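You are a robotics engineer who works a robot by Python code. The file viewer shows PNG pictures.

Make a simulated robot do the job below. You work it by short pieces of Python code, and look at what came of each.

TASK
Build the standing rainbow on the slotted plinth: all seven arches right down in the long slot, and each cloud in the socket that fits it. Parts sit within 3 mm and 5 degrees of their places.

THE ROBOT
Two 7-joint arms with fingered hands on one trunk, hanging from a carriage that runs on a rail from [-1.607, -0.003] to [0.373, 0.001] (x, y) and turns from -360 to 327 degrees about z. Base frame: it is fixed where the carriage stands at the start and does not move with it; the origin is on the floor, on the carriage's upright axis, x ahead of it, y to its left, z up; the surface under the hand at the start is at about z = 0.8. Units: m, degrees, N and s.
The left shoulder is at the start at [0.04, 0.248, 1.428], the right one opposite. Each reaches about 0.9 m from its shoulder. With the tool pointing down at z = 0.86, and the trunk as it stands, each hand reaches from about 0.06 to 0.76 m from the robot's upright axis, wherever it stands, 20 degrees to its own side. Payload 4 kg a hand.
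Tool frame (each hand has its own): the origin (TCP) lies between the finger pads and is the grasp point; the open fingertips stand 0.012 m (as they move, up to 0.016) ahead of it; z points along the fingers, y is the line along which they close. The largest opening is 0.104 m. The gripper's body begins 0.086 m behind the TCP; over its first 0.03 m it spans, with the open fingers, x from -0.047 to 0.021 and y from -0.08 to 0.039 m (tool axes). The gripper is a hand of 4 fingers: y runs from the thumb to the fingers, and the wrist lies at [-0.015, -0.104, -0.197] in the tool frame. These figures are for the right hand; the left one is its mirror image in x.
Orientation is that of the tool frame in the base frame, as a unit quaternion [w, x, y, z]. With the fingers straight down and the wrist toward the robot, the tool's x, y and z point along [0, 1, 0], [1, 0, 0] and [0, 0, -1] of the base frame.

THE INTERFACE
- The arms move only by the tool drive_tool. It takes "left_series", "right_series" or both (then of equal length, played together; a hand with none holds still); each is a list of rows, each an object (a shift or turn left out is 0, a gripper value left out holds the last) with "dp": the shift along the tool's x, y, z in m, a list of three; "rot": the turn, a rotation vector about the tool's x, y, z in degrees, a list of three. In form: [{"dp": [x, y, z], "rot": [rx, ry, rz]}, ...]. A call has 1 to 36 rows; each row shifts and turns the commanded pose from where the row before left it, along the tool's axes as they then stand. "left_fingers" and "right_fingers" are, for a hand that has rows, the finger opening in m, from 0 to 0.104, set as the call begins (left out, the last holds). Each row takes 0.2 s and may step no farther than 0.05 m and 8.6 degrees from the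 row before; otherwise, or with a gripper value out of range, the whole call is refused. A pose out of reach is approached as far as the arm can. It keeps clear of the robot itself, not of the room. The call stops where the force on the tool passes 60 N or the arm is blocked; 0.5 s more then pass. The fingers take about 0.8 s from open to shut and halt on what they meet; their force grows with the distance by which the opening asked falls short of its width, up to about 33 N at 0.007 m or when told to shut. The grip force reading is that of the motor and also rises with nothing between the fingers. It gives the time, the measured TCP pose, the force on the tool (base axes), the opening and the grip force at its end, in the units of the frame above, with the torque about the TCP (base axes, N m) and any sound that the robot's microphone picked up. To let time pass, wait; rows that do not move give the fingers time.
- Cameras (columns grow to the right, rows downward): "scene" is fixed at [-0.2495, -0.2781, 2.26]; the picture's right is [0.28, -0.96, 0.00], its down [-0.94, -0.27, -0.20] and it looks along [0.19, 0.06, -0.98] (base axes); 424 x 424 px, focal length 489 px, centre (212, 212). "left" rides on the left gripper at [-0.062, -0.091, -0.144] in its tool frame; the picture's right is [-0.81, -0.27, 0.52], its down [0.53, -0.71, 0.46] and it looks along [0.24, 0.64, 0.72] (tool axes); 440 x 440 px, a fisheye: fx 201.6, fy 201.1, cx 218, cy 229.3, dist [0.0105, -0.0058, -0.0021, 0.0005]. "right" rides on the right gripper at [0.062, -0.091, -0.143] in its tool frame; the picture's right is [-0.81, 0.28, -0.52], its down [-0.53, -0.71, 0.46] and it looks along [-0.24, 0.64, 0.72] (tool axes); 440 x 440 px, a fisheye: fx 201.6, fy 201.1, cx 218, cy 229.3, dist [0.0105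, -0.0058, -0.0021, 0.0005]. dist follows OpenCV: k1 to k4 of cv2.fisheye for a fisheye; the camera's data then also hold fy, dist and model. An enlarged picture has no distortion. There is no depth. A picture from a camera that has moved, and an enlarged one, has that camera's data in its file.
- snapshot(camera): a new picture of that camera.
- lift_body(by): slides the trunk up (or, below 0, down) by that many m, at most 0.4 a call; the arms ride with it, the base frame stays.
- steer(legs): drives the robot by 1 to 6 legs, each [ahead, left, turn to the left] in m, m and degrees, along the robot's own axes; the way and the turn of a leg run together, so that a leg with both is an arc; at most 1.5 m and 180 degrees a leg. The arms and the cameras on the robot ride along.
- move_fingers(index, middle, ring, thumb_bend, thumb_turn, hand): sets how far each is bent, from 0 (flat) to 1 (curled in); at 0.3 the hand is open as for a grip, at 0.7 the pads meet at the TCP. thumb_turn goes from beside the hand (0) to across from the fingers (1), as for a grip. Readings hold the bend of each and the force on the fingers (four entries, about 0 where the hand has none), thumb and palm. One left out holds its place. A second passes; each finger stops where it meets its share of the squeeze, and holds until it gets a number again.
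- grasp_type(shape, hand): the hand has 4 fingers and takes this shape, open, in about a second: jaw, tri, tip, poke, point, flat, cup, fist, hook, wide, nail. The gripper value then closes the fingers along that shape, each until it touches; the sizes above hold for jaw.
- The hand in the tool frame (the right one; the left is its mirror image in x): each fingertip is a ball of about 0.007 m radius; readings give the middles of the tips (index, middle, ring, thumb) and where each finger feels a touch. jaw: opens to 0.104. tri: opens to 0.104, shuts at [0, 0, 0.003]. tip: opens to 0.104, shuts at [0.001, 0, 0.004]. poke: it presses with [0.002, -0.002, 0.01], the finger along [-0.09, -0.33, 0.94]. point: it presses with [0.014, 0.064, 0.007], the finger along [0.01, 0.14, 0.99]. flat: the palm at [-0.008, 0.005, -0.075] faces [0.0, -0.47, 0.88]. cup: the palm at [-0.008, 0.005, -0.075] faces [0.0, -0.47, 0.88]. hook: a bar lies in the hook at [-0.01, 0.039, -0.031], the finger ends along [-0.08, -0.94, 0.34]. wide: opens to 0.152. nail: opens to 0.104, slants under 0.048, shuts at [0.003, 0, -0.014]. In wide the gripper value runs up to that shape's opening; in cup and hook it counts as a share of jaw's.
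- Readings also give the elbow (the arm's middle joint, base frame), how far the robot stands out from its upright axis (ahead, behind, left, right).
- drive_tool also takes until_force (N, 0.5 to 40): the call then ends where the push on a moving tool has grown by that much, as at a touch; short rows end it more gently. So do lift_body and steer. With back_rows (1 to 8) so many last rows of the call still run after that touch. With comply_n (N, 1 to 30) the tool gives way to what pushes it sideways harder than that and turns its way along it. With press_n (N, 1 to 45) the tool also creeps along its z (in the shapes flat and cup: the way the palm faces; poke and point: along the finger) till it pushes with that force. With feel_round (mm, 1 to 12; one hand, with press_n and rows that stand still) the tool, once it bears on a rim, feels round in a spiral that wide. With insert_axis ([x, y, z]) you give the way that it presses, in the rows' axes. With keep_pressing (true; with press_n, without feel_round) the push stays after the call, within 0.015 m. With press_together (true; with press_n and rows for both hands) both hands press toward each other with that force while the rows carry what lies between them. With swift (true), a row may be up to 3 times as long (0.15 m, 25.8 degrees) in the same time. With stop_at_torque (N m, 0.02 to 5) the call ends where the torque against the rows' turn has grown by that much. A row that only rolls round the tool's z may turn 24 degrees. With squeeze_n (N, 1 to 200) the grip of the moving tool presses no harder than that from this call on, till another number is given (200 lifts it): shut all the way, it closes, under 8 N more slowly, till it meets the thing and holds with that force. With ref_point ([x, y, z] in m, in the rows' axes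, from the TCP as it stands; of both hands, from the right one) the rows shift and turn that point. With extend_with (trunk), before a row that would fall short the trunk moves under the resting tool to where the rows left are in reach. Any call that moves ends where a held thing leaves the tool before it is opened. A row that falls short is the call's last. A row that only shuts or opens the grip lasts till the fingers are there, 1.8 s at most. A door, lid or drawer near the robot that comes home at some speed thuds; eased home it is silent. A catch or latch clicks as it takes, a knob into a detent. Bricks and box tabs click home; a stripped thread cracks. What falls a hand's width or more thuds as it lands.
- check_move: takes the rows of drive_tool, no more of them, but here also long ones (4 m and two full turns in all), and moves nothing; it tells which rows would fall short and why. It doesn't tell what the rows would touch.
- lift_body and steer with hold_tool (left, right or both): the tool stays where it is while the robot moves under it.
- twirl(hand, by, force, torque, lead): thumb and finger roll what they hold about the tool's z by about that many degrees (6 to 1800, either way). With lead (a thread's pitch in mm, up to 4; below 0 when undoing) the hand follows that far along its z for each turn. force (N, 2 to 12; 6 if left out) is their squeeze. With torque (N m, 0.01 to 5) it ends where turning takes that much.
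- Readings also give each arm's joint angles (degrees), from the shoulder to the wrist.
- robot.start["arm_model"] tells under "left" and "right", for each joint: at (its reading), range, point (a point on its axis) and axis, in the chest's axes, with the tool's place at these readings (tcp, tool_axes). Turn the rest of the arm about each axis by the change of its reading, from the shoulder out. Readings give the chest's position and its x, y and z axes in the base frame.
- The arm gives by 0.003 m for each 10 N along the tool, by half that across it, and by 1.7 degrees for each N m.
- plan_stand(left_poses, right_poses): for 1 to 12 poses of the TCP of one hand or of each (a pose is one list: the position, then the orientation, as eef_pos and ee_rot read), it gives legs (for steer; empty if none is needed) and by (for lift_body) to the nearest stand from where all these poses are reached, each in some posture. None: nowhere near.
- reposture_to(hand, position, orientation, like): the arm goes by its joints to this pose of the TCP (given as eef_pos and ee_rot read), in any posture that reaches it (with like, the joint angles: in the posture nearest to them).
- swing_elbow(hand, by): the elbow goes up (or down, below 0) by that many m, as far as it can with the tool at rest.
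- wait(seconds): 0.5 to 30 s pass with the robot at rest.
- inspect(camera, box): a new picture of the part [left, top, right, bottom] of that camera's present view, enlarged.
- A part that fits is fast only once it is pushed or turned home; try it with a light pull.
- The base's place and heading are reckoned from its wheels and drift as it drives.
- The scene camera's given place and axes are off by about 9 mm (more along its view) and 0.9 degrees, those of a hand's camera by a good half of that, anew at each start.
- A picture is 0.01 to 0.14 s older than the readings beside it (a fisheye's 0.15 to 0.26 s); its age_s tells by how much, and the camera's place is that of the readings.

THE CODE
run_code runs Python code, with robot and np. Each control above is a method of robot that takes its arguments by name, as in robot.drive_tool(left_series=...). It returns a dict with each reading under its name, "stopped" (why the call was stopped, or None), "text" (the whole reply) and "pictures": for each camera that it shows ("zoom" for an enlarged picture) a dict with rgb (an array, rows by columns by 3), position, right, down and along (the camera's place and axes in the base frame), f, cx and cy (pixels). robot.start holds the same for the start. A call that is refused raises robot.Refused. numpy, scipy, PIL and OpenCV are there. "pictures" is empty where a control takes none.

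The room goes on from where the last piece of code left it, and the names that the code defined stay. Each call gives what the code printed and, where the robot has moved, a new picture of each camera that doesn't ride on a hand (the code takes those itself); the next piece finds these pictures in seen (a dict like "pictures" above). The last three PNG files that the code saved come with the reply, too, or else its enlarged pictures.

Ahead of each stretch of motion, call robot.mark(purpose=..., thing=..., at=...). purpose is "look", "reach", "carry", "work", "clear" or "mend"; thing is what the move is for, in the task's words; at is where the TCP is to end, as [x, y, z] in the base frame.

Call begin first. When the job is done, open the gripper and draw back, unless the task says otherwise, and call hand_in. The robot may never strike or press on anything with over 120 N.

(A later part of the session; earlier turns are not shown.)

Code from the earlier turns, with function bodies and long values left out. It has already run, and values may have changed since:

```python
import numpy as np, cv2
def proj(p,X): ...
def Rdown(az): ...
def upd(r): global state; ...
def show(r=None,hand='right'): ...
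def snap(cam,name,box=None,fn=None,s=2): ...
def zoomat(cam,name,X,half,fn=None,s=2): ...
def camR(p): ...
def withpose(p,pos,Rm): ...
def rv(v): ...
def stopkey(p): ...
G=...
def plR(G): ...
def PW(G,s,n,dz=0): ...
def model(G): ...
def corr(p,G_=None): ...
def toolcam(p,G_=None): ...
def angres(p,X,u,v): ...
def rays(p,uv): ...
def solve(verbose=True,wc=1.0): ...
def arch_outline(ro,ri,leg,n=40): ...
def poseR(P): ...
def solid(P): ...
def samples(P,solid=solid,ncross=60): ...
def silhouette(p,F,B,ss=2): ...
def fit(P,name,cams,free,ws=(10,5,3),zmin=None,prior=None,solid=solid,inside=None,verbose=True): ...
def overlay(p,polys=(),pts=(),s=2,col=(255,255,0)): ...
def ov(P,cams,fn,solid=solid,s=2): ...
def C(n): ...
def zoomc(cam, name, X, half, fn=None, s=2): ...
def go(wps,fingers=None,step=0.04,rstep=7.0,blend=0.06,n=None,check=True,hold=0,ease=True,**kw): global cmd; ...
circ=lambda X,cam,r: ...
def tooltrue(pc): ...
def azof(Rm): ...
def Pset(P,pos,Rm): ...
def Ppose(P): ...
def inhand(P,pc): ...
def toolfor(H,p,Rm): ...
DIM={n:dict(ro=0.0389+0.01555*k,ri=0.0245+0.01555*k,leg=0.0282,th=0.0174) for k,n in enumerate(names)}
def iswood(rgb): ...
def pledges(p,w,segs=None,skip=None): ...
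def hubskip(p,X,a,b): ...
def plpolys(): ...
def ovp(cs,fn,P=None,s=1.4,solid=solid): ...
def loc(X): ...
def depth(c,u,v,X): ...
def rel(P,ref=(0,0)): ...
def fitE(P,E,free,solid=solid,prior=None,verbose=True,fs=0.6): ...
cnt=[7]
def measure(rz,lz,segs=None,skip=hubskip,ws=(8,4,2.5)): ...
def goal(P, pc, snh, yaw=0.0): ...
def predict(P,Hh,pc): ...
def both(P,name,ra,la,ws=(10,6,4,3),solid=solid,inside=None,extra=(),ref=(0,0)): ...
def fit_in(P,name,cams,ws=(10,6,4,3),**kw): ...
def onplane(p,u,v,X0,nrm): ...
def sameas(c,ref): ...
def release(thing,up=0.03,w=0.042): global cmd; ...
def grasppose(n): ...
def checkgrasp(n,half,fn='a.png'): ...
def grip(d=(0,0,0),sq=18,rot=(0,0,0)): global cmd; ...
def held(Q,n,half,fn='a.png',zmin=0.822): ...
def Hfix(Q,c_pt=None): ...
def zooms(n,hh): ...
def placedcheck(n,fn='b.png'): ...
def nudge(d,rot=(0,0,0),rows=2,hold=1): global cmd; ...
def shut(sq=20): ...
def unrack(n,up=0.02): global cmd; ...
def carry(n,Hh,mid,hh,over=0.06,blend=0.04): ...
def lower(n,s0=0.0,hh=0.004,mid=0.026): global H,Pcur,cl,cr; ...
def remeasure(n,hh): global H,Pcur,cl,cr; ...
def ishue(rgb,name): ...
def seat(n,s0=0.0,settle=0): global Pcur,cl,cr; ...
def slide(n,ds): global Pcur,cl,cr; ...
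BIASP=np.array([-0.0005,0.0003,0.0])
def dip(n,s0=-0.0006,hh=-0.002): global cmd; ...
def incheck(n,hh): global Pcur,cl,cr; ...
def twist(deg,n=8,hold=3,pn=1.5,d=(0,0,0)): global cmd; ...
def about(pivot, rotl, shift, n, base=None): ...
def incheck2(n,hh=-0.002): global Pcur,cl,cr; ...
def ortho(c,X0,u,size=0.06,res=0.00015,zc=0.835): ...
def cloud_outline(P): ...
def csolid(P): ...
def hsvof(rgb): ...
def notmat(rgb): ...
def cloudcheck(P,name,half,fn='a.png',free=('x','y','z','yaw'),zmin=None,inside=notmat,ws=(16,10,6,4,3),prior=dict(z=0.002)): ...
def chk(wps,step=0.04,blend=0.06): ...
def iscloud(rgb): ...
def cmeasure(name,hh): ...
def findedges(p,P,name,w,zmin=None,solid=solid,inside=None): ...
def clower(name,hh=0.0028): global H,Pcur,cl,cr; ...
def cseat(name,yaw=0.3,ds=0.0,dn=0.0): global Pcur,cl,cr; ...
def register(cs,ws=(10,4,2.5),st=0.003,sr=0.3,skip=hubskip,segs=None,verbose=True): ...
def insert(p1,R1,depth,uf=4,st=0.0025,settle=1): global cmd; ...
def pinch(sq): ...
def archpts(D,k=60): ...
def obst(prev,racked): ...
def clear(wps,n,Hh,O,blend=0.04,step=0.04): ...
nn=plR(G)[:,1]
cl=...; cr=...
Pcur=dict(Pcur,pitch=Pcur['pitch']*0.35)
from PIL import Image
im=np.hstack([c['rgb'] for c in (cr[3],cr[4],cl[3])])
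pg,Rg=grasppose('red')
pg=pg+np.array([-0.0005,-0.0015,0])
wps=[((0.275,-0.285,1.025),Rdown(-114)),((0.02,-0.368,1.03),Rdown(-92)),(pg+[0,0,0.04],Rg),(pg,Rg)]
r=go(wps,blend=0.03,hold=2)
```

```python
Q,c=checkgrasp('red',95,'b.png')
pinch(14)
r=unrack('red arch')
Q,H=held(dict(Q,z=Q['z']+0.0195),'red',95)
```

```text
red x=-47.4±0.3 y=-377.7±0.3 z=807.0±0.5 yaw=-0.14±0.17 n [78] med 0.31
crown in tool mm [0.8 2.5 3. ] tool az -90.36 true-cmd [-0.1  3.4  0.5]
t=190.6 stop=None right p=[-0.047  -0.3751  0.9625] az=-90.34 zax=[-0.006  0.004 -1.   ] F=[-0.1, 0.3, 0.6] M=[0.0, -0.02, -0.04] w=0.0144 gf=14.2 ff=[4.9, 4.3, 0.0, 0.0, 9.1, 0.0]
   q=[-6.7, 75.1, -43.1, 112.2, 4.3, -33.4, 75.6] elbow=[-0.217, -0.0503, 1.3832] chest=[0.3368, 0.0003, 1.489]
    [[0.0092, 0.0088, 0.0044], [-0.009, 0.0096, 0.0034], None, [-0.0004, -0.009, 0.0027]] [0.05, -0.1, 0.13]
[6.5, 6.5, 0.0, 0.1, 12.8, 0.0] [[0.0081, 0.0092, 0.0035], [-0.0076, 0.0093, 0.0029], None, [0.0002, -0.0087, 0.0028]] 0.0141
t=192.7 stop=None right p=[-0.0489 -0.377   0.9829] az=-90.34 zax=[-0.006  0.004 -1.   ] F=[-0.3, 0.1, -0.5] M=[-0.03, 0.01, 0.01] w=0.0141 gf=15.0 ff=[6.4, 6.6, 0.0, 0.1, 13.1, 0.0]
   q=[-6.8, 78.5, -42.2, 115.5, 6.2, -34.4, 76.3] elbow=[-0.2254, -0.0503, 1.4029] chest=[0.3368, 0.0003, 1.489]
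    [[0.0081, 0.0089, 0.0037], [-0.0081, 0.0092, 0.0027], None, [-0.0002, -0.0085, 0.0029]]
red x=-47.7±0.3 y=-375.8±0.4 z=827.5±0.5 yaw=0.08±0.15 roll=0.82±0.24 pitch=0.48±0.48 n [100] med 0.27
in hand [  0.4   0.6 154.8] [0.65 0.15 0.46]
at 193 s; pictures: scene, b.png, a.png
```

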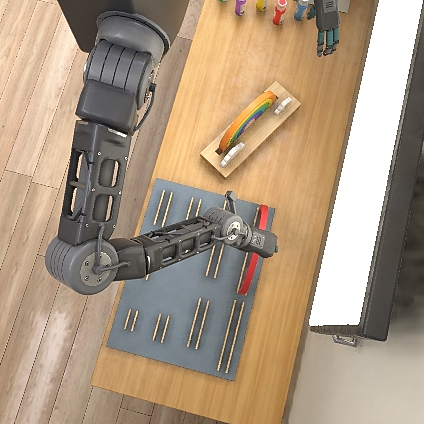

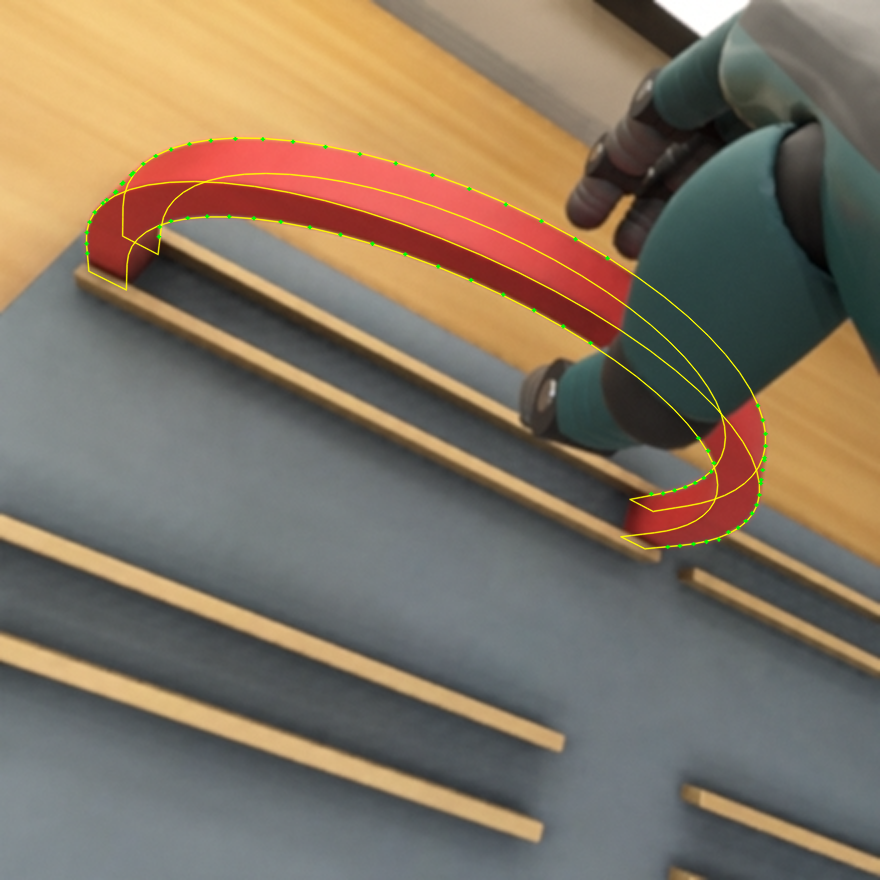

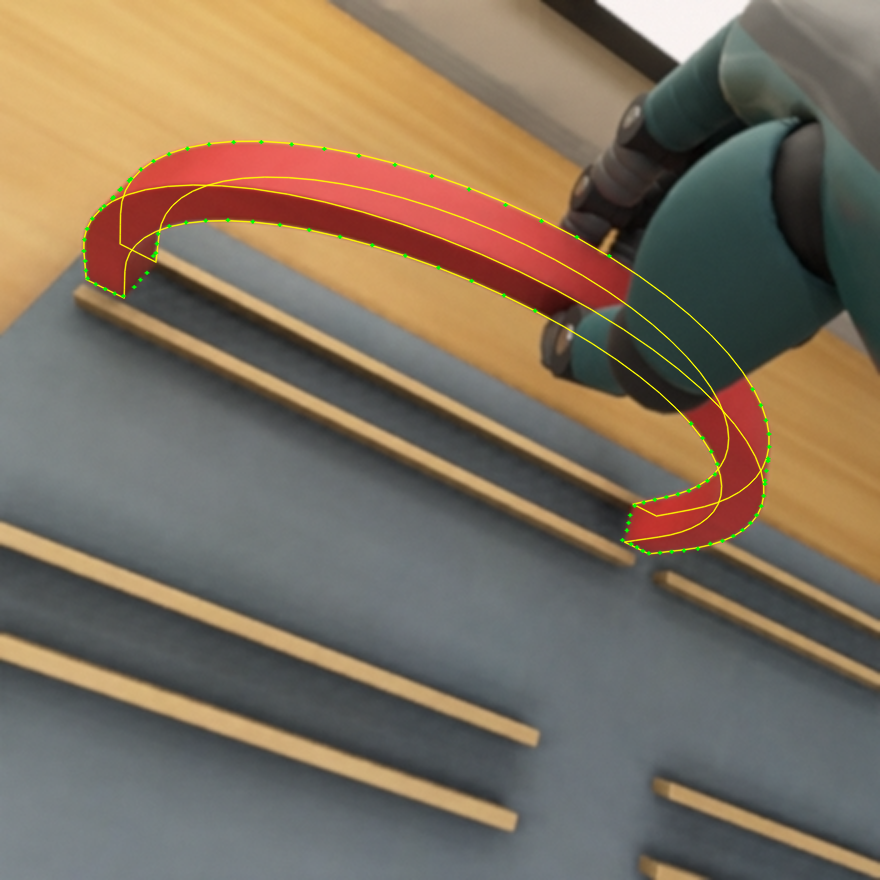

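```python
O=obst('orange',[])
ph,Rh=toolfor(H,PW(G,0,0,0.06),plR(G)); ph=ph-BIASP
wps=[((-0.035,-0.376,1.035),Rdown(-90)),((0.11,-0.365,1.085),Rdown(-105)),(ph-0.075*nn+[0,0,0.045],Rh),(ph+[0,0,0.043],Rh),(ph,Rh)]
print(chk(wps,step=0.032,blend=0.035)); clear(wps,'red',H,O,blend=0.035,step=0.032)
```

```text
('every row is in reach', 18)
0 [-0.048 -0.379  0.982] -90.0 [{'rainbow': 205, 'clouds': 162}, {'rainbow': 205, 'clouds': 162}]
1 [-0.046 -0.378  0.992] -90.0 [{'rainbow': 203, 'clouds': 160}, {'rainbow': 203, 'clouds': 159}]
2 [-0.04  -0.377  1.013] -90.0 [{'rainbow': 199, 'clouds': 156}, {'rainbow': 197, 'clouds': 155}]
3 [-0.024 -0.375  1.036] -90.9 [{'rainbow': 189, 'clouds': 148}, {'rainbow': 187, 'clouds': 147}]
4 [ 0.004 -0.373  1.048] -94.0 [{'rainbow': 178, 'clouds': 139}, {'rainbow': 178, 'clouds': 138}]
5 [ 0.034 -0.371  1.059] -97.1 [{'rainbow': 167, 'clouds': 129}, {'rainbow': 167, 'clouds': 129}]
6 [ 0.064 -0.368  1.069] -100.3 [{'rainbow': 157, 'clouds': 121}, {'rainbow': 157, 'clouds': 121}]
7 [ 0.094 -0.366  1.079] -103.4 [{'rainbow': 146, 'clouds': 120}, {'rainbow': 146, 'clouds': 119}]
8 [ 0.125 -0.362  1.085] -106.3 [{'rainbow': 134, 'clouds': 119}, {'rainbow': 133, 'clouds': 119}]
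9 [ 0.156 -0.356  1.087] -108.9 [{'rainbow': 120, 'clouds': 119}, {'rainbow': 119, 'clouds': 118}]
10 [ 0.188 -0.35   1.088] -111.6 [{'rainbow': 105, 'clouds': 98}, {'rainbow': 105, 'clouds': 98}]
11 [ 0.219 -0.344  1.089] -114.3 [{'rainbow': 90, 'clouds': 83}, {'rainbow': 90, 'clouds': 83}]
12 [ 0.25  -0.338  1.09 ] -116.9 [{'rainbow': 77, 'clouds': 72}, {'rainbow': 77, 'clouds': 72}]
13 [ 0.279 -0.329  1.091] -119.6 [{'rainbow': 64, 'clouds': 57}, {'rainbow': 62, 'clouds': 56}]
14 [ 0.302 -0.31   1.091] -120.4 [{'rainbow': 46, 'clouds': 51}, {'rainbow': 44, 'clouds': 51}]
15 [ 0.318 -0.283  1.09 ] -120.4 [{'rainbow': 30, 'clouds': 50}, {'rainbow': 29, 'clouds': 47}]
16 [ 0.328 -0.266  1.077] -120.4 [{'rainbow': 23, 'clouds': 43}, {'rainbow': 22, 'clouds': 39}]
17 [ 0.329 -0.265  1.056] -120.4 [{'rainbow': 13, 'clouds': 28}, {'rainbow': 14, 'clouds': 30}]
18 [ 0.329 -0.265  1.046] -120.4 [{'rainbow': 9, 'clouds': 24}, {'rainbow': 9, 'clouds': 24}]
at 193 s; pictures: scene
```

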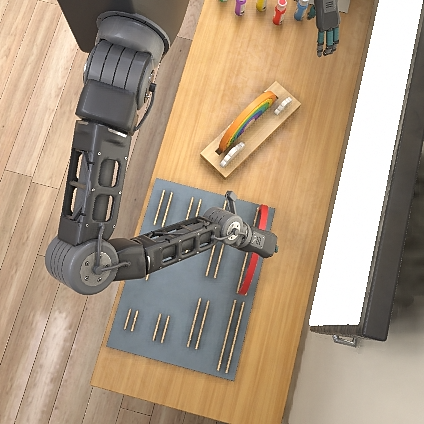

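```python
r=go(wps,blend=0.035,step=0.032,hold=3)
def zooms(n,hh):
    ro=DIM[n]['ro']; rm=ro-0.007; top=hh+0.0275+ro
    rz=[((-0.13,-0.018,0),45),((0.135,-0.018,0),45),((0,0,hh+0.45*(top-hh)),int(min(100,25+ro*750))),((rm,0,hh+0.015),45),((-rm,0,hh+0.015),40)]
    lz=[((-0.11,-0.018,0),30),((0.12,-0.018,0),42),((0,0,hh+0.45*(top-hh)),int(20+ro*420)),((rm,0,hh+0.015),37)]
    return rz,lz
if r:
    cr,cl=measure(*zooms('red',0.06)); Pcur=both(predict(Q,H,cr[2]),'red',cr[2:],cl[2:],ws=(12,8,4,3)); ovp([cr[2],cl[2]],'a.png',Pcur,2)
```

```text
t=197.0 stop=None right p=[ 0.3299 -0.264   1.047 ] az=-120.27 zax=[-0.0084 -0.0081 -0.9999] F=[0.3, 0.5, -0.6] M=[-0.03, -0.04, 0.02] w=0.0135 gf=13.7 ff=[7.4, 5.4, 0.0, 0.1, 12.9, 0.0]
   q=[-3.0, 11.3, -67.1, 119.4, -38.1, -109.1, 85.0] elbow=[0.0512, -0.0338, 1.1663] chest=[0.3359, 0.0005, 1.4879]
   rows 21 read-cmd mm [1.3 1.4 0.6] tips [[0.0084, 0.0147, 0.0045], [-0.0085, 0.0135, 0.0027], [-0.0256, -0.0039, -0.0657], [0.0015, -0.0149, 0.0031]]
    ['right_touch: [[0.0089, 0.0093, 0.0032], [-0.0093, 0.0092, 0.0032], -, [0.0002, -0.0089, 0.0025]]']
reg right [-1.  -1.5  0.6] [ 0.02 -0.16  0.11] n 734 med 0.16 ends C:0.1 sC:-0.2 A:0.1 sA:-0.0 A:-0.3 C:0.2 sA:-0.0 sC:-0.1 A:0.1 sA:-0.0 C:-0.1 sC:-0.4
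reg left [-1.3 -1.6  1.2] [-0.05 -0.06  0.03] n 418 med 0.11 ends C:0.0 A:-0.0 sA:-0.0 C:-0.2 A:0.1 sA:-0.1
R  s,n,h=[-0.34 -0.82 59.03] yaw,roll,pitch=[-0.12 -0.35  0.55] feet -:[-0.33 -0.56 60.22] +:[-0.34 -1.09 57.84]
L  s,n,h=[ 0.14 -0.86 59.48] yaw,roll,pitch=[ 0.01 -0.47  0.7 ] feet -:[ 0.15 -0.86 61.01] +:[ 0.13 -0.85 57.96]
 n [98, 38, 40, 81, 26] med 0.3 p90 0.82
red x=327.0±0.2 y=-268.1±0.1 z=890.6±0.3 yaw=-30.06±0.05 roll=-0.36±0.13 pitch=0.64±0.19 n [99, 38, 41, 82, 26] med 0.31
J  s,n,h=[-0.33 -0.87 58.99] yaw,roll,pitch=[-0.12 -0.36  0.64] feet -:[-0.32 -0.59 60.39] +:[-0.34 -1.14 57.58]
at 197 s; pictures: scene, a.png
```

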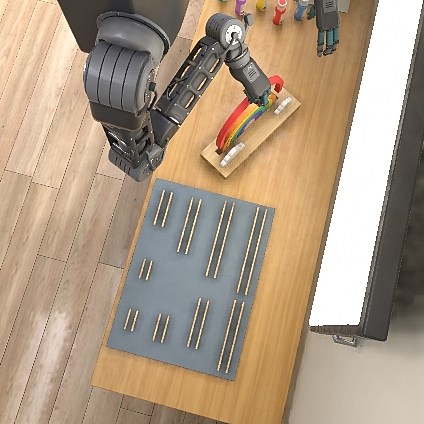

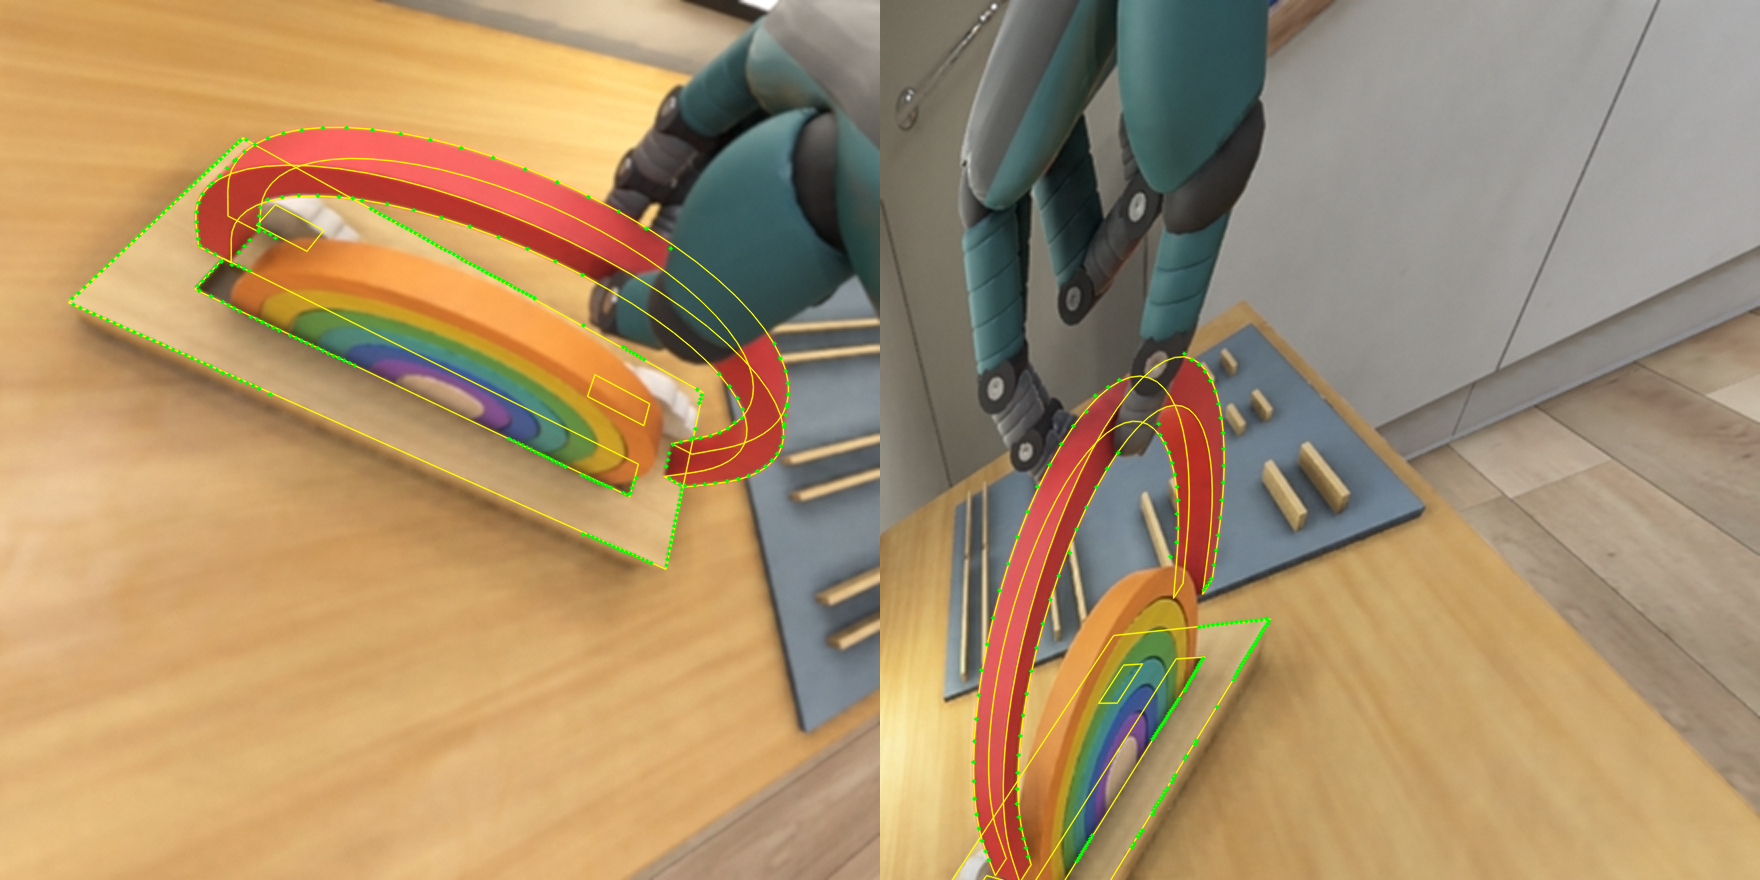

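```python
lower('red',-0.0007,hh=0.0045,mid=0.036)
```

```text
t=198.9 stop=None right p=[ 0.3267 -0.262   0.9921] az=-120.49 zax=[ 0.0023 -0.0068 -1.    ] F=[-0.1, 0.3, -1.2] M=[-0.04, 0.0, 0.01] w=0.0135 gf=14.2 ff=[7.3, 5.5, 0.0, 0.0, 12.9, 0.0]
   q=[-4.4, 13.1, -66.6, 112.4, -36.7, -101.3, 91.1] elbow=[0.0415, -0.0289, 1.1663] chest=[0.336, 0.0005, 1.4878]
   rows 9 read-cmd mm [-0.1  2.4  0.2] tips [[0.0084, 0.0147, 0.0045], [-0.0085, 0.0135, 0.0027], [-0.0256, -0.0039, -0.0657], [0.0015, -0.0149, 0.0031]]
    ['right_touch: [[0.0087, 0.0091, 0.0035], [-0.008, 0.0088, 0.0028], -, [0.0007, -0.0093, 0.0031]]']
reg right [-0.5 -1.6  0.1] [-0.17  0.02 -0.04] n 587 med 0.16 ends C:-0.3 A:0.1 A:-0.3 C:0.2 A:0.0 C:0.1
reg left [-1.7 -2.1  1.2] [-0.03 -0.08  0.01] n 469 med 0.15 ends C:0.1 A:-0.1 sA:-0.1 C:-0.3 A:0.1 sA:0.0
R  s,n,h=[-0.86  0.07  4.92] yaw,roll,pitch=[-0.25 -0.18 -0.39] feet -:[-0.85  0.62  4.06] +:[-0.86 -0.48  5.77]
L  s,n,h=[-0.06  0.39  5.49] yaw,roll,pitch=[-0.15  0.01 -0.39] feet -:[-0.06  0.71  4.65] +:[-0.07  0.07  6.34]
 n [90, 34, 30, 65, 29] med 0.36 p90 1.13
red x=326.8±0.3 y=-267.0±0.1 z=836.4±0.3 yaw=-30.24±0.05 roll=-0.14±0.14 pitch=0.05±0.43 n [84, 31, 32, 65, 29] med 0.32
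J  s,n,h=[-1.04  0.01  4.79] yaw,roll,pitch=[-0.3  -0.14  0.05] feet -:[-1.04  0.67  4.89] +:[-1.04 -0.64  4.68]
[0.0004 0.0015 0.1551]
at 199 s; pictures: scene, a.png
```

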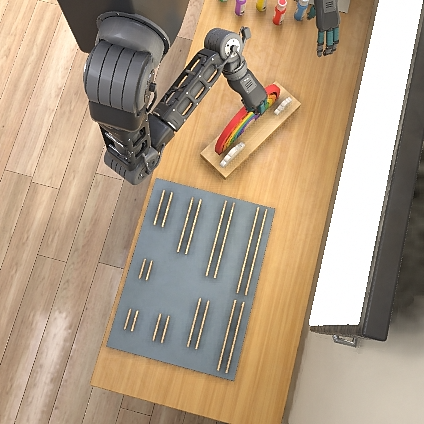

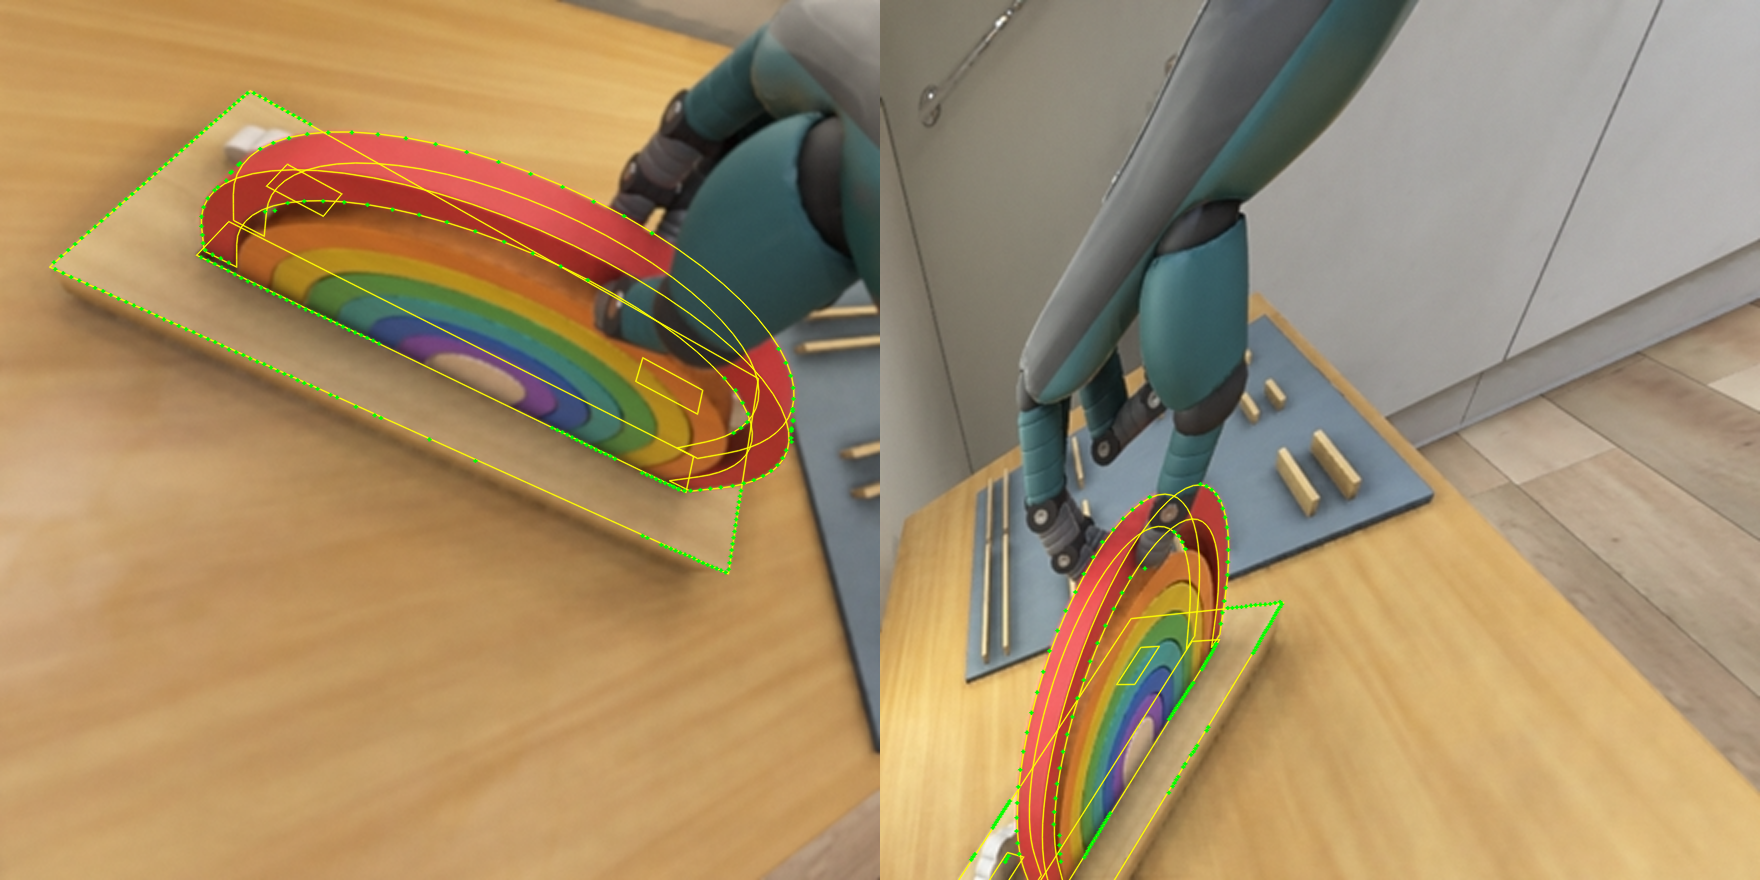

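```python
Pcur=dict(Pcur,yaw=Pcur['yaw']-np.radians(0.05)); H=inhand(Pcur,cr[2])
r=seat('red',-0.0004,settle=1)
```

```text
t=200.8 stop=stopped in row 7 (right hand): the force on the tool changed by as much as was asked; the commanded pose now lies on the row's line, as far along as the tool got right p=[ 0.328  -0.2646  0.9864] az=-119.91 zax=[ 0.0062 -0.0079 -0.9999] F=[0.6, -0.6, 0.3] M=[0.03, -0.02, 0.0] w=0.0136 gf=14.0 ff=[7.3, 5.8, 0.1, 0.0, 13.4, 0.1]
   q=[-4.4, 13.1, -66.4, 111.5, -36.5, -100.0, 91.1] elbow=[0.0417, -0.0282, 1.1674] chest=[0.3361, 0.0004, 1.4878]
   went down 5.7 rows 10 [[0.009, 0.0089, 0.0044], [-0.0075, 0.0094, 0.0035], None, [0.0006, -0.0095, 0.0028]] []
reg right [-0.3  0.2 -0.4] [-0.04 -0.04  0.11] n 601 med 0.14 ends C:-0.1 A:0.0 A:-0.3 C:0.2 A:0.1 C:-0.0
reg left [-1.7 -1.8  1.3] [ 0.02 -0.09  0.02] n 492 med 0.13 ends C:0.0 A:0.1 sA:-0.0 C:-0.2 A:-0.1 sA:-0.2
by hand  s,n,h=[ 0.84 -0.67 -1.37] yaw,roll,pitch=[ 0.21 -0.12 -0.02] feet -:[ 0.84 -1.14 -1.4 ] +:[ 0.84 -0.2  -1.33]
red x=327.2±0.2 y=-267.6±0.2 z=830.5±0.3 yaw=-29.98±0.06 roll=-0.08±0.19 pitch=-0.02±0.21 n [76, 27, 26, 61, 20] med 0.38
  s,n,h=[-0.4  -0.33 -1.13] yaw,roll,pitch=[-0.05 -0.08 -0.02] feet -:[-0.4  -0.23 -1.16] +:[-0.4  -0.43 -1.1 ]
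at 201 s; pictures: scene, a.png
```

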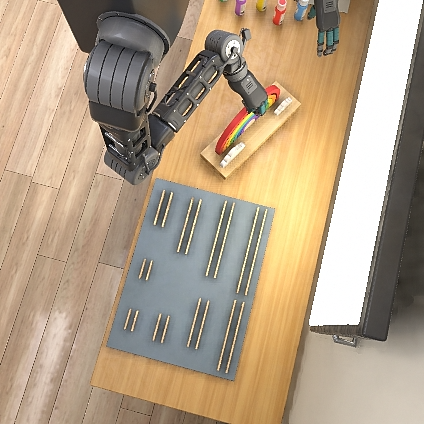

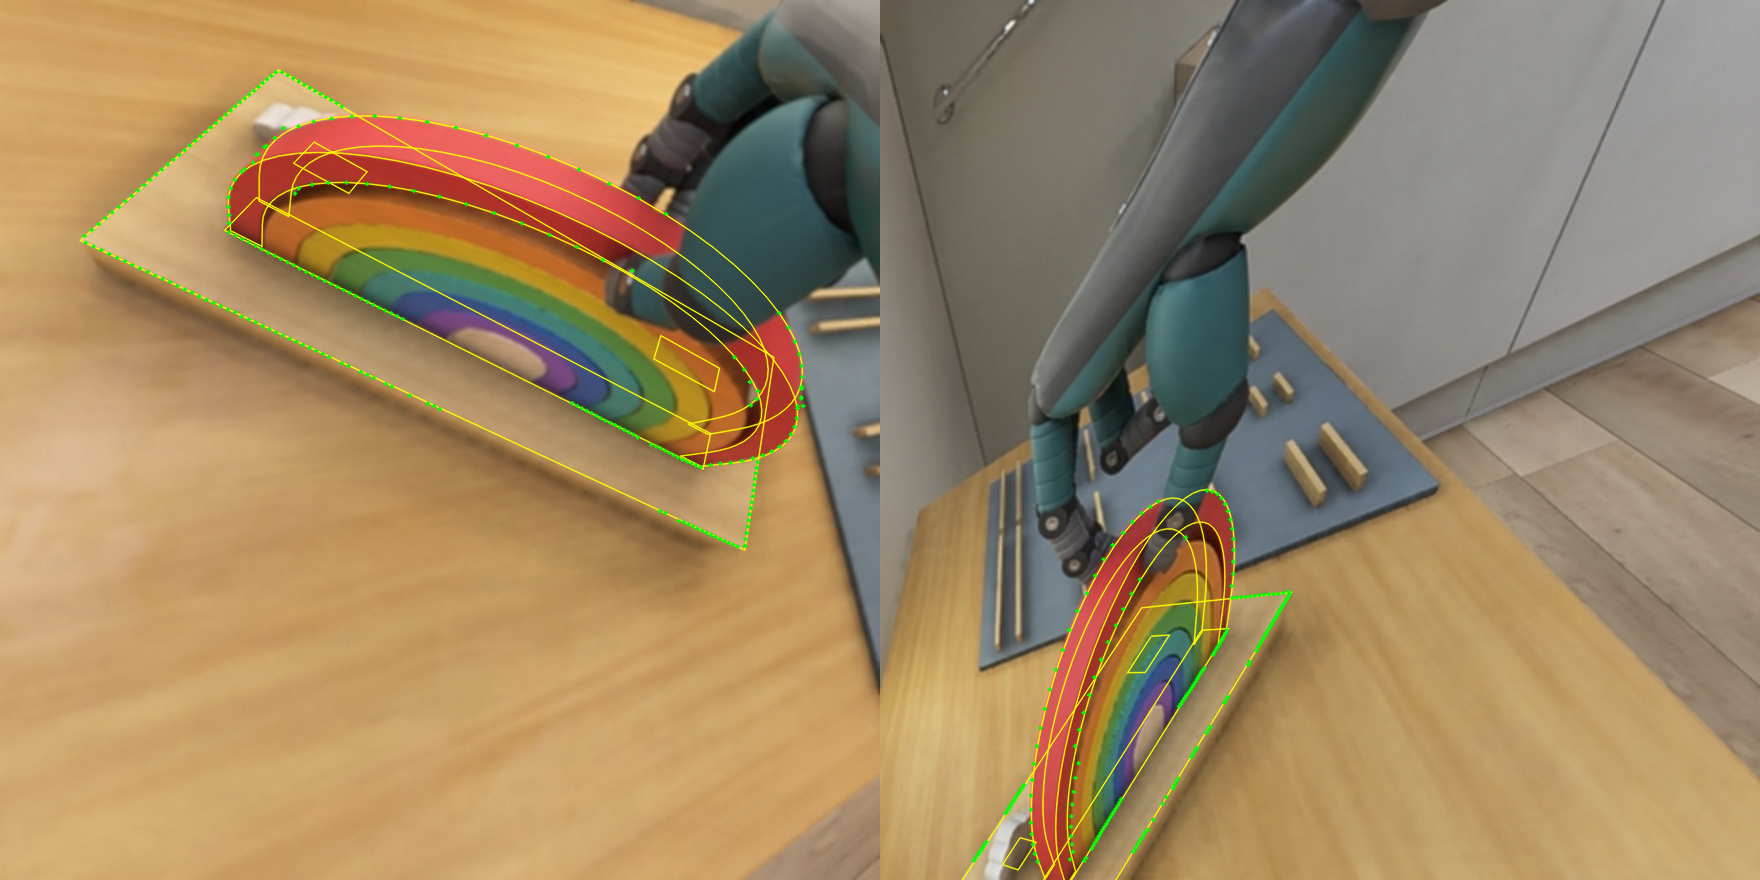

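```python
incheck2('red',-0.001)
cnt[0]+=1
zs=[zoomc('right',f'R{cnt[0]}f0',PW(G,0.127,0,0.002),20),zoomc('right',f'R{cnt[0]}f1',PW(G,-0.127,0,0.002),20),zoomc('left',f'L{cnt[0]}f0',PW(G,0.127,0,0.002),20),zoomc('left',f'L{cnt[0]}f1',PW(G,-0.127,0,0.002),20)]
im=np.hstack([c['rgb'] for c in zs]); Image.fromarray(im).save('b.png')
```

```text
reg right [-0.3  0.2 -0.3] [-0.03 -0.03  0.11] n 593 med 0.14 ends C:-0.2 A:0.0 A:-0.3 C:0.1 A:0.1 C:0.1
reg left [-1.5 -1.5  1.2] [-0.02 -0.07  0.03] n 478 med 0.11 ends C:0.1 A:-0.0 sA:-0.1 C:-0.4 A:0.0 sA:-0.1
by hand  s,n,h=[ 0.83 -0.64 -1.31] yaw,roll,pitch=[ 0.21 -0.11 -0.  ] feet -:[ 0.83 -1.1  -1.32] +:[ 0.83 -0.19 -1.31]
red x=327.2±0.6 y=-267.6±0.3 z=830.5±0.3 yaw=-29.97±0.06 roll=-0.07±0.18 pitch=0.07±1.50 n [76, 27, 26, 59, 21] med 0.3
  s,n,h=[-0.41 -0.31 -1.12] yaw,roll,pitch=[-0.04 -0.07  0.07] feet -:[-0.41 -0.23 -0.97] +:[-0.41 -0.39 -1.28]
red x=327.2±0.6 y=-267.6±0.3 z=830.5±0.3 yaw=-29.97±0.06 roll=-0.07±0.18 pitch=0.07±1.50 n [76, 27, 26, 59, 21] med 0.3
  s,n,h=[-0.41 -0.31 -1.12] yaw,roll,pitch=[-0.04 -0.07  0.07] feet -:[-0.41 -0.23 -0.96] +:[-0.41 -0.39 -1.28]
at 201 s; pictures: a.png, b.png
```

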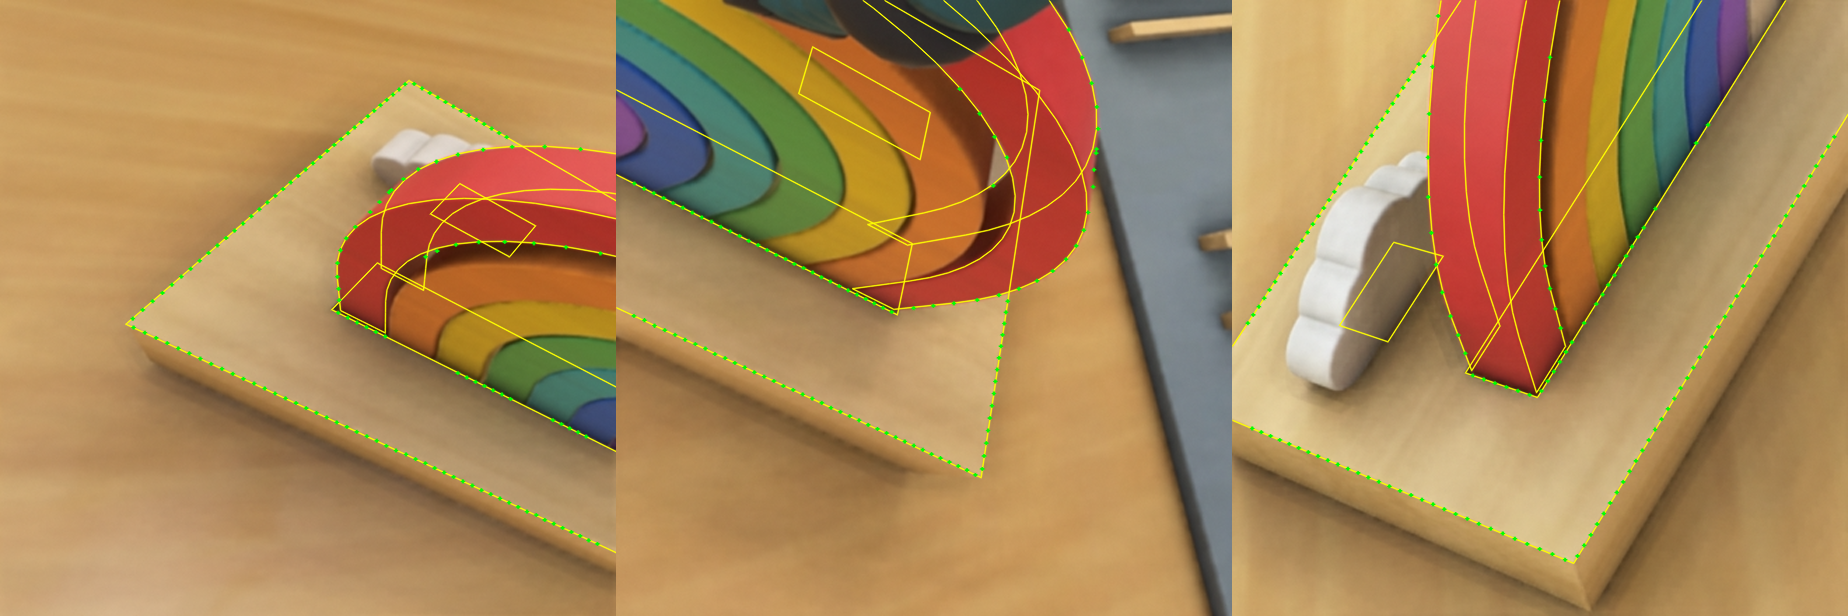

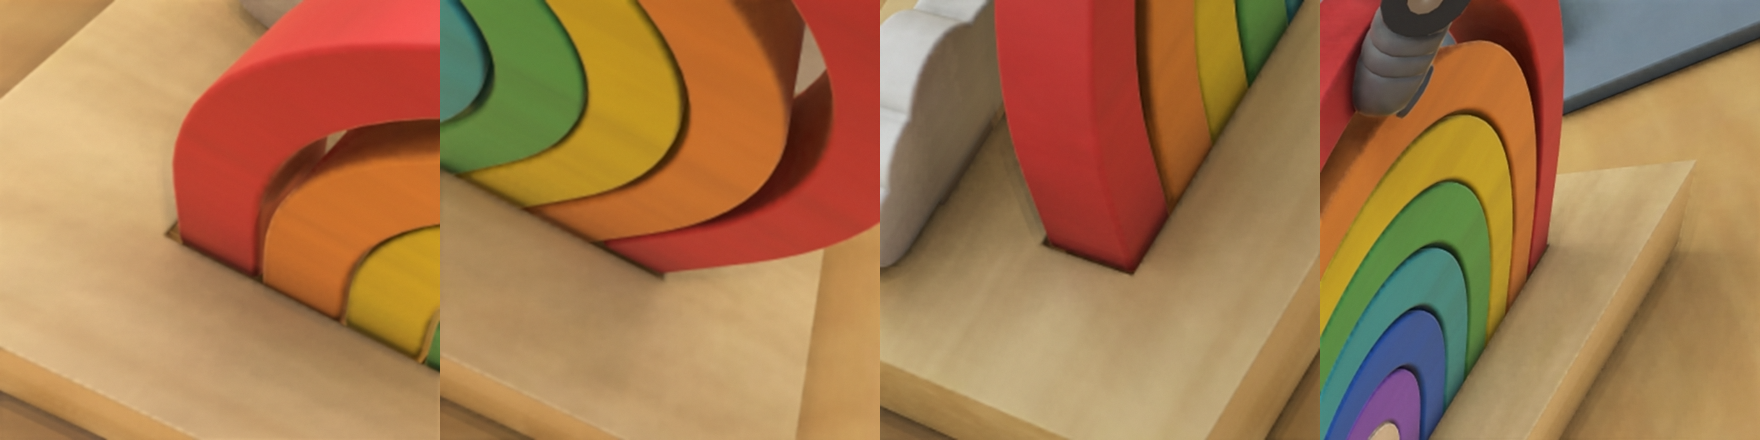

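```python
Fs=[];Ms=[]
r=upd(robot.wait(seconds=1.0)); print(r['text'][:1800])
print([k for k in r.keys()])
```

```text
time_s: 201.8
left_eef_pos: [0.5745, -0.3903, 1.0005]
left_ee_rot: [0.0, 0.866, -0.499, 0.001]
left_force: [-1.0, 0.5, -1.2]
left_mean force: [-0.01, 0.22, 0.37]
left_moment: [0.0, 0.01, -0.01]
left_gripper_width: 0.1035
left_grasp_force: 0.0
left_shape: jaw
left_bend: [0.3, 0.3, 0.3, 0.3, 0.97]
left_finger forces: [0.0, 0.0, 0.0, 0.0, 0.0, 0.0]
left_fingertips: [[-0.0058, 0.0575, 0.0031], [0.0106, 0.059, 0.0046], [0.0283, 0.0598, -0.0001], [-0.0009, -0.06, 0.0018]]
left_joint angles: [13.4, 65.9, -50.7, 111.1, 71.5, -34.6, -30.2]
left_elbow: [0.8705, -0.0948, 1.3424]
right_eef_pos: [0.3285, -0.2638, 0.9862]
right_ee_rot: [0.003, 0.966, -0.258, 0.004]
right_force: [1.0, -1.3, 1.3]
right_mean force: [1.31, -0.82, 0.84]
right_moment: [-0.01, -0.05, -0.01]
right_gripper_width: 0.0136
right_grasp_force: 14.4
right_shape: tri
right_bend: [0.65, 0.66, 1.0, 0.65, 1.0]
right_finger forces: [7.2, 5.9, 0.0, 0.0, 13.4, 0.0]
right_fingertips: [[0.0091, 0.0129, 0.0041], [-0.0079, 0.0141, 0.0036], [-0.0256, -0.0039, -0.0657], [0.0015, -0.0149, 0.0031]]
right_touch: [[0.0095, 0.0087, 0.0036], [-0.008, 0.0094, 0.0027], -, [0.0017, -0.0093, 0.003]]
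right_joint angles: [-4.4, 13.1, -66.5, 111.6, -36.6, -100.1, 91.1]
right_elbow: [0.0417, -0.0282, 1.1674]
trunk travel left (down, up): [-0.61, 0.153]
robot x, y, heading: [0.3375, 0.0023, -90.1]
stands out: [0.456, 0.094, 0.614, 0.363]
chest position: [0.3361, 0.0003, 1.4878]
chest axes: [[-0.0015, -1.0, 0.0001], [1.0, -0.0015, 0.0002], [-0.0002, 0.0001, 1.0]]
['stopped', 'text', 'time_s', 'left_eef_pos', 'left_ee_rot', 'left_force', 'left_mean force', 'left_moment', 'left_gripper_width', 'left_grasp_force', 'left_shape', 'left_bend', 'left_finger forces', 'left_fingertips', 'left_joint angles', 'left_elbow', 'right_eef_pos', 'right_ee_rot', 'right_force', 'right_mean force', 'right_moment', 'right_gripper_width', 'right_grasp_force', 'right_shape', 'right_bend', 'right_finger forces', 'right_fingertips', 'right_touch', 'right_joint angles', 'right_elbow', 'trunk travel left (down, up)', 'robot x, y, heading', 'stands out', 'chest position', 'chest axes', 'pictures']
at 202 s; pictures: scene
```

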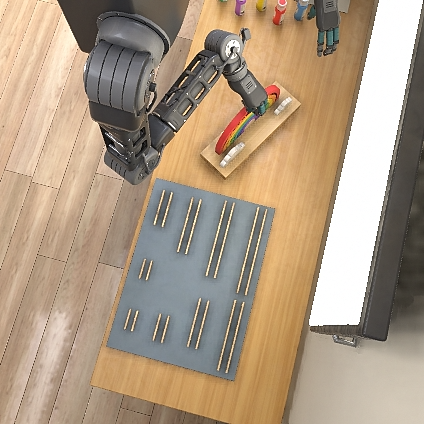

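```python
import cv2
rz,lz=zooms('red',-0.001)
cr,cl=measure(rz+[((-0.127,0.003,0.002),24),((0.127,0.003,0.002),24)],lz+[((-0.127,0.003,0.002),24),((0.127,0.003,0.002),24)])
def crop(c,X,hw=70,S=6,lines=None):
    u,v=proj(c,np.array([PW(G,*X)]))[0]; x0,y0=int(u-hw),int(v-hw)
    im=np.float32(c['rgb'][y0:y0+2*hw,x0:x0+2*hw]); im=cv2.resize(im,None,fx=S,fy=S,interpolation=cv2.INTER_CUBIC)
    im=np.uint8(np.clip((np.clip(im,0,255)/255)**0.8*300-20,0,255)); im2=im.copy()
    for pts,col in lines:
        uv=(proj(c,np.array([PW(G,*p) for p in pts]))-[x0,y0]+0.5)*S-0.5
        cv2.polylines(im2,[np.int32(uv*16)],False,col,1,cv2.LINE_AA,4)
    return np.vstack([im,im2])
def rect(s0,s1,n0,n1,h): return [(s0,n0,h),(s1,n0,h),(s1,n1,h),(s0,n1,h),(s0,n0,h)]
out=[]
for c,sg in((cr[5],-1),(cl[4],-1),(cr[6],1),(cl[5],1)):
    L=[(rect(sg*0.1337,sg*0.10,-0.0095,0.0095,0),(0,255,255)),(rect(sg*0.1324-0.0004,sg*0.1181-0.0004,-0.0086-0.0003,0.0086-0.0003,0),(255,255,255))]
    out.append(crop(c,(sg*0.127,0.005,0.002),hw=60,S=4,lines=L))
Image.fromarray(np.hstack(out)).save('a.png')
for c in(cr[5],cl[4]): print(np.round(np.array(loc(c['position']))*1000))
```

```text
reg right [-0.3 -0.4 -0.1] [-0.15 -0.02  0.07] n 710 med 0.16 ends C:-0.2 A:-0.1 A:-0.3 C:0.2 A:-0.0 C:0.1 C:-0.1 A:0.3
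reg left [-1.7 -1.9  1.7] [ 0.03 -0.13  0.06] n 597 med 0.15 ends C:-0.1 A:0.0 sA:-0.0 C:-0.5 A:0.1 sA:0.0 C:0.2 A:-0.2 sA:-0.4
[ 55.  95. 299.]
[269. 127. 315.]
at 202 s; pictures: a.png
```

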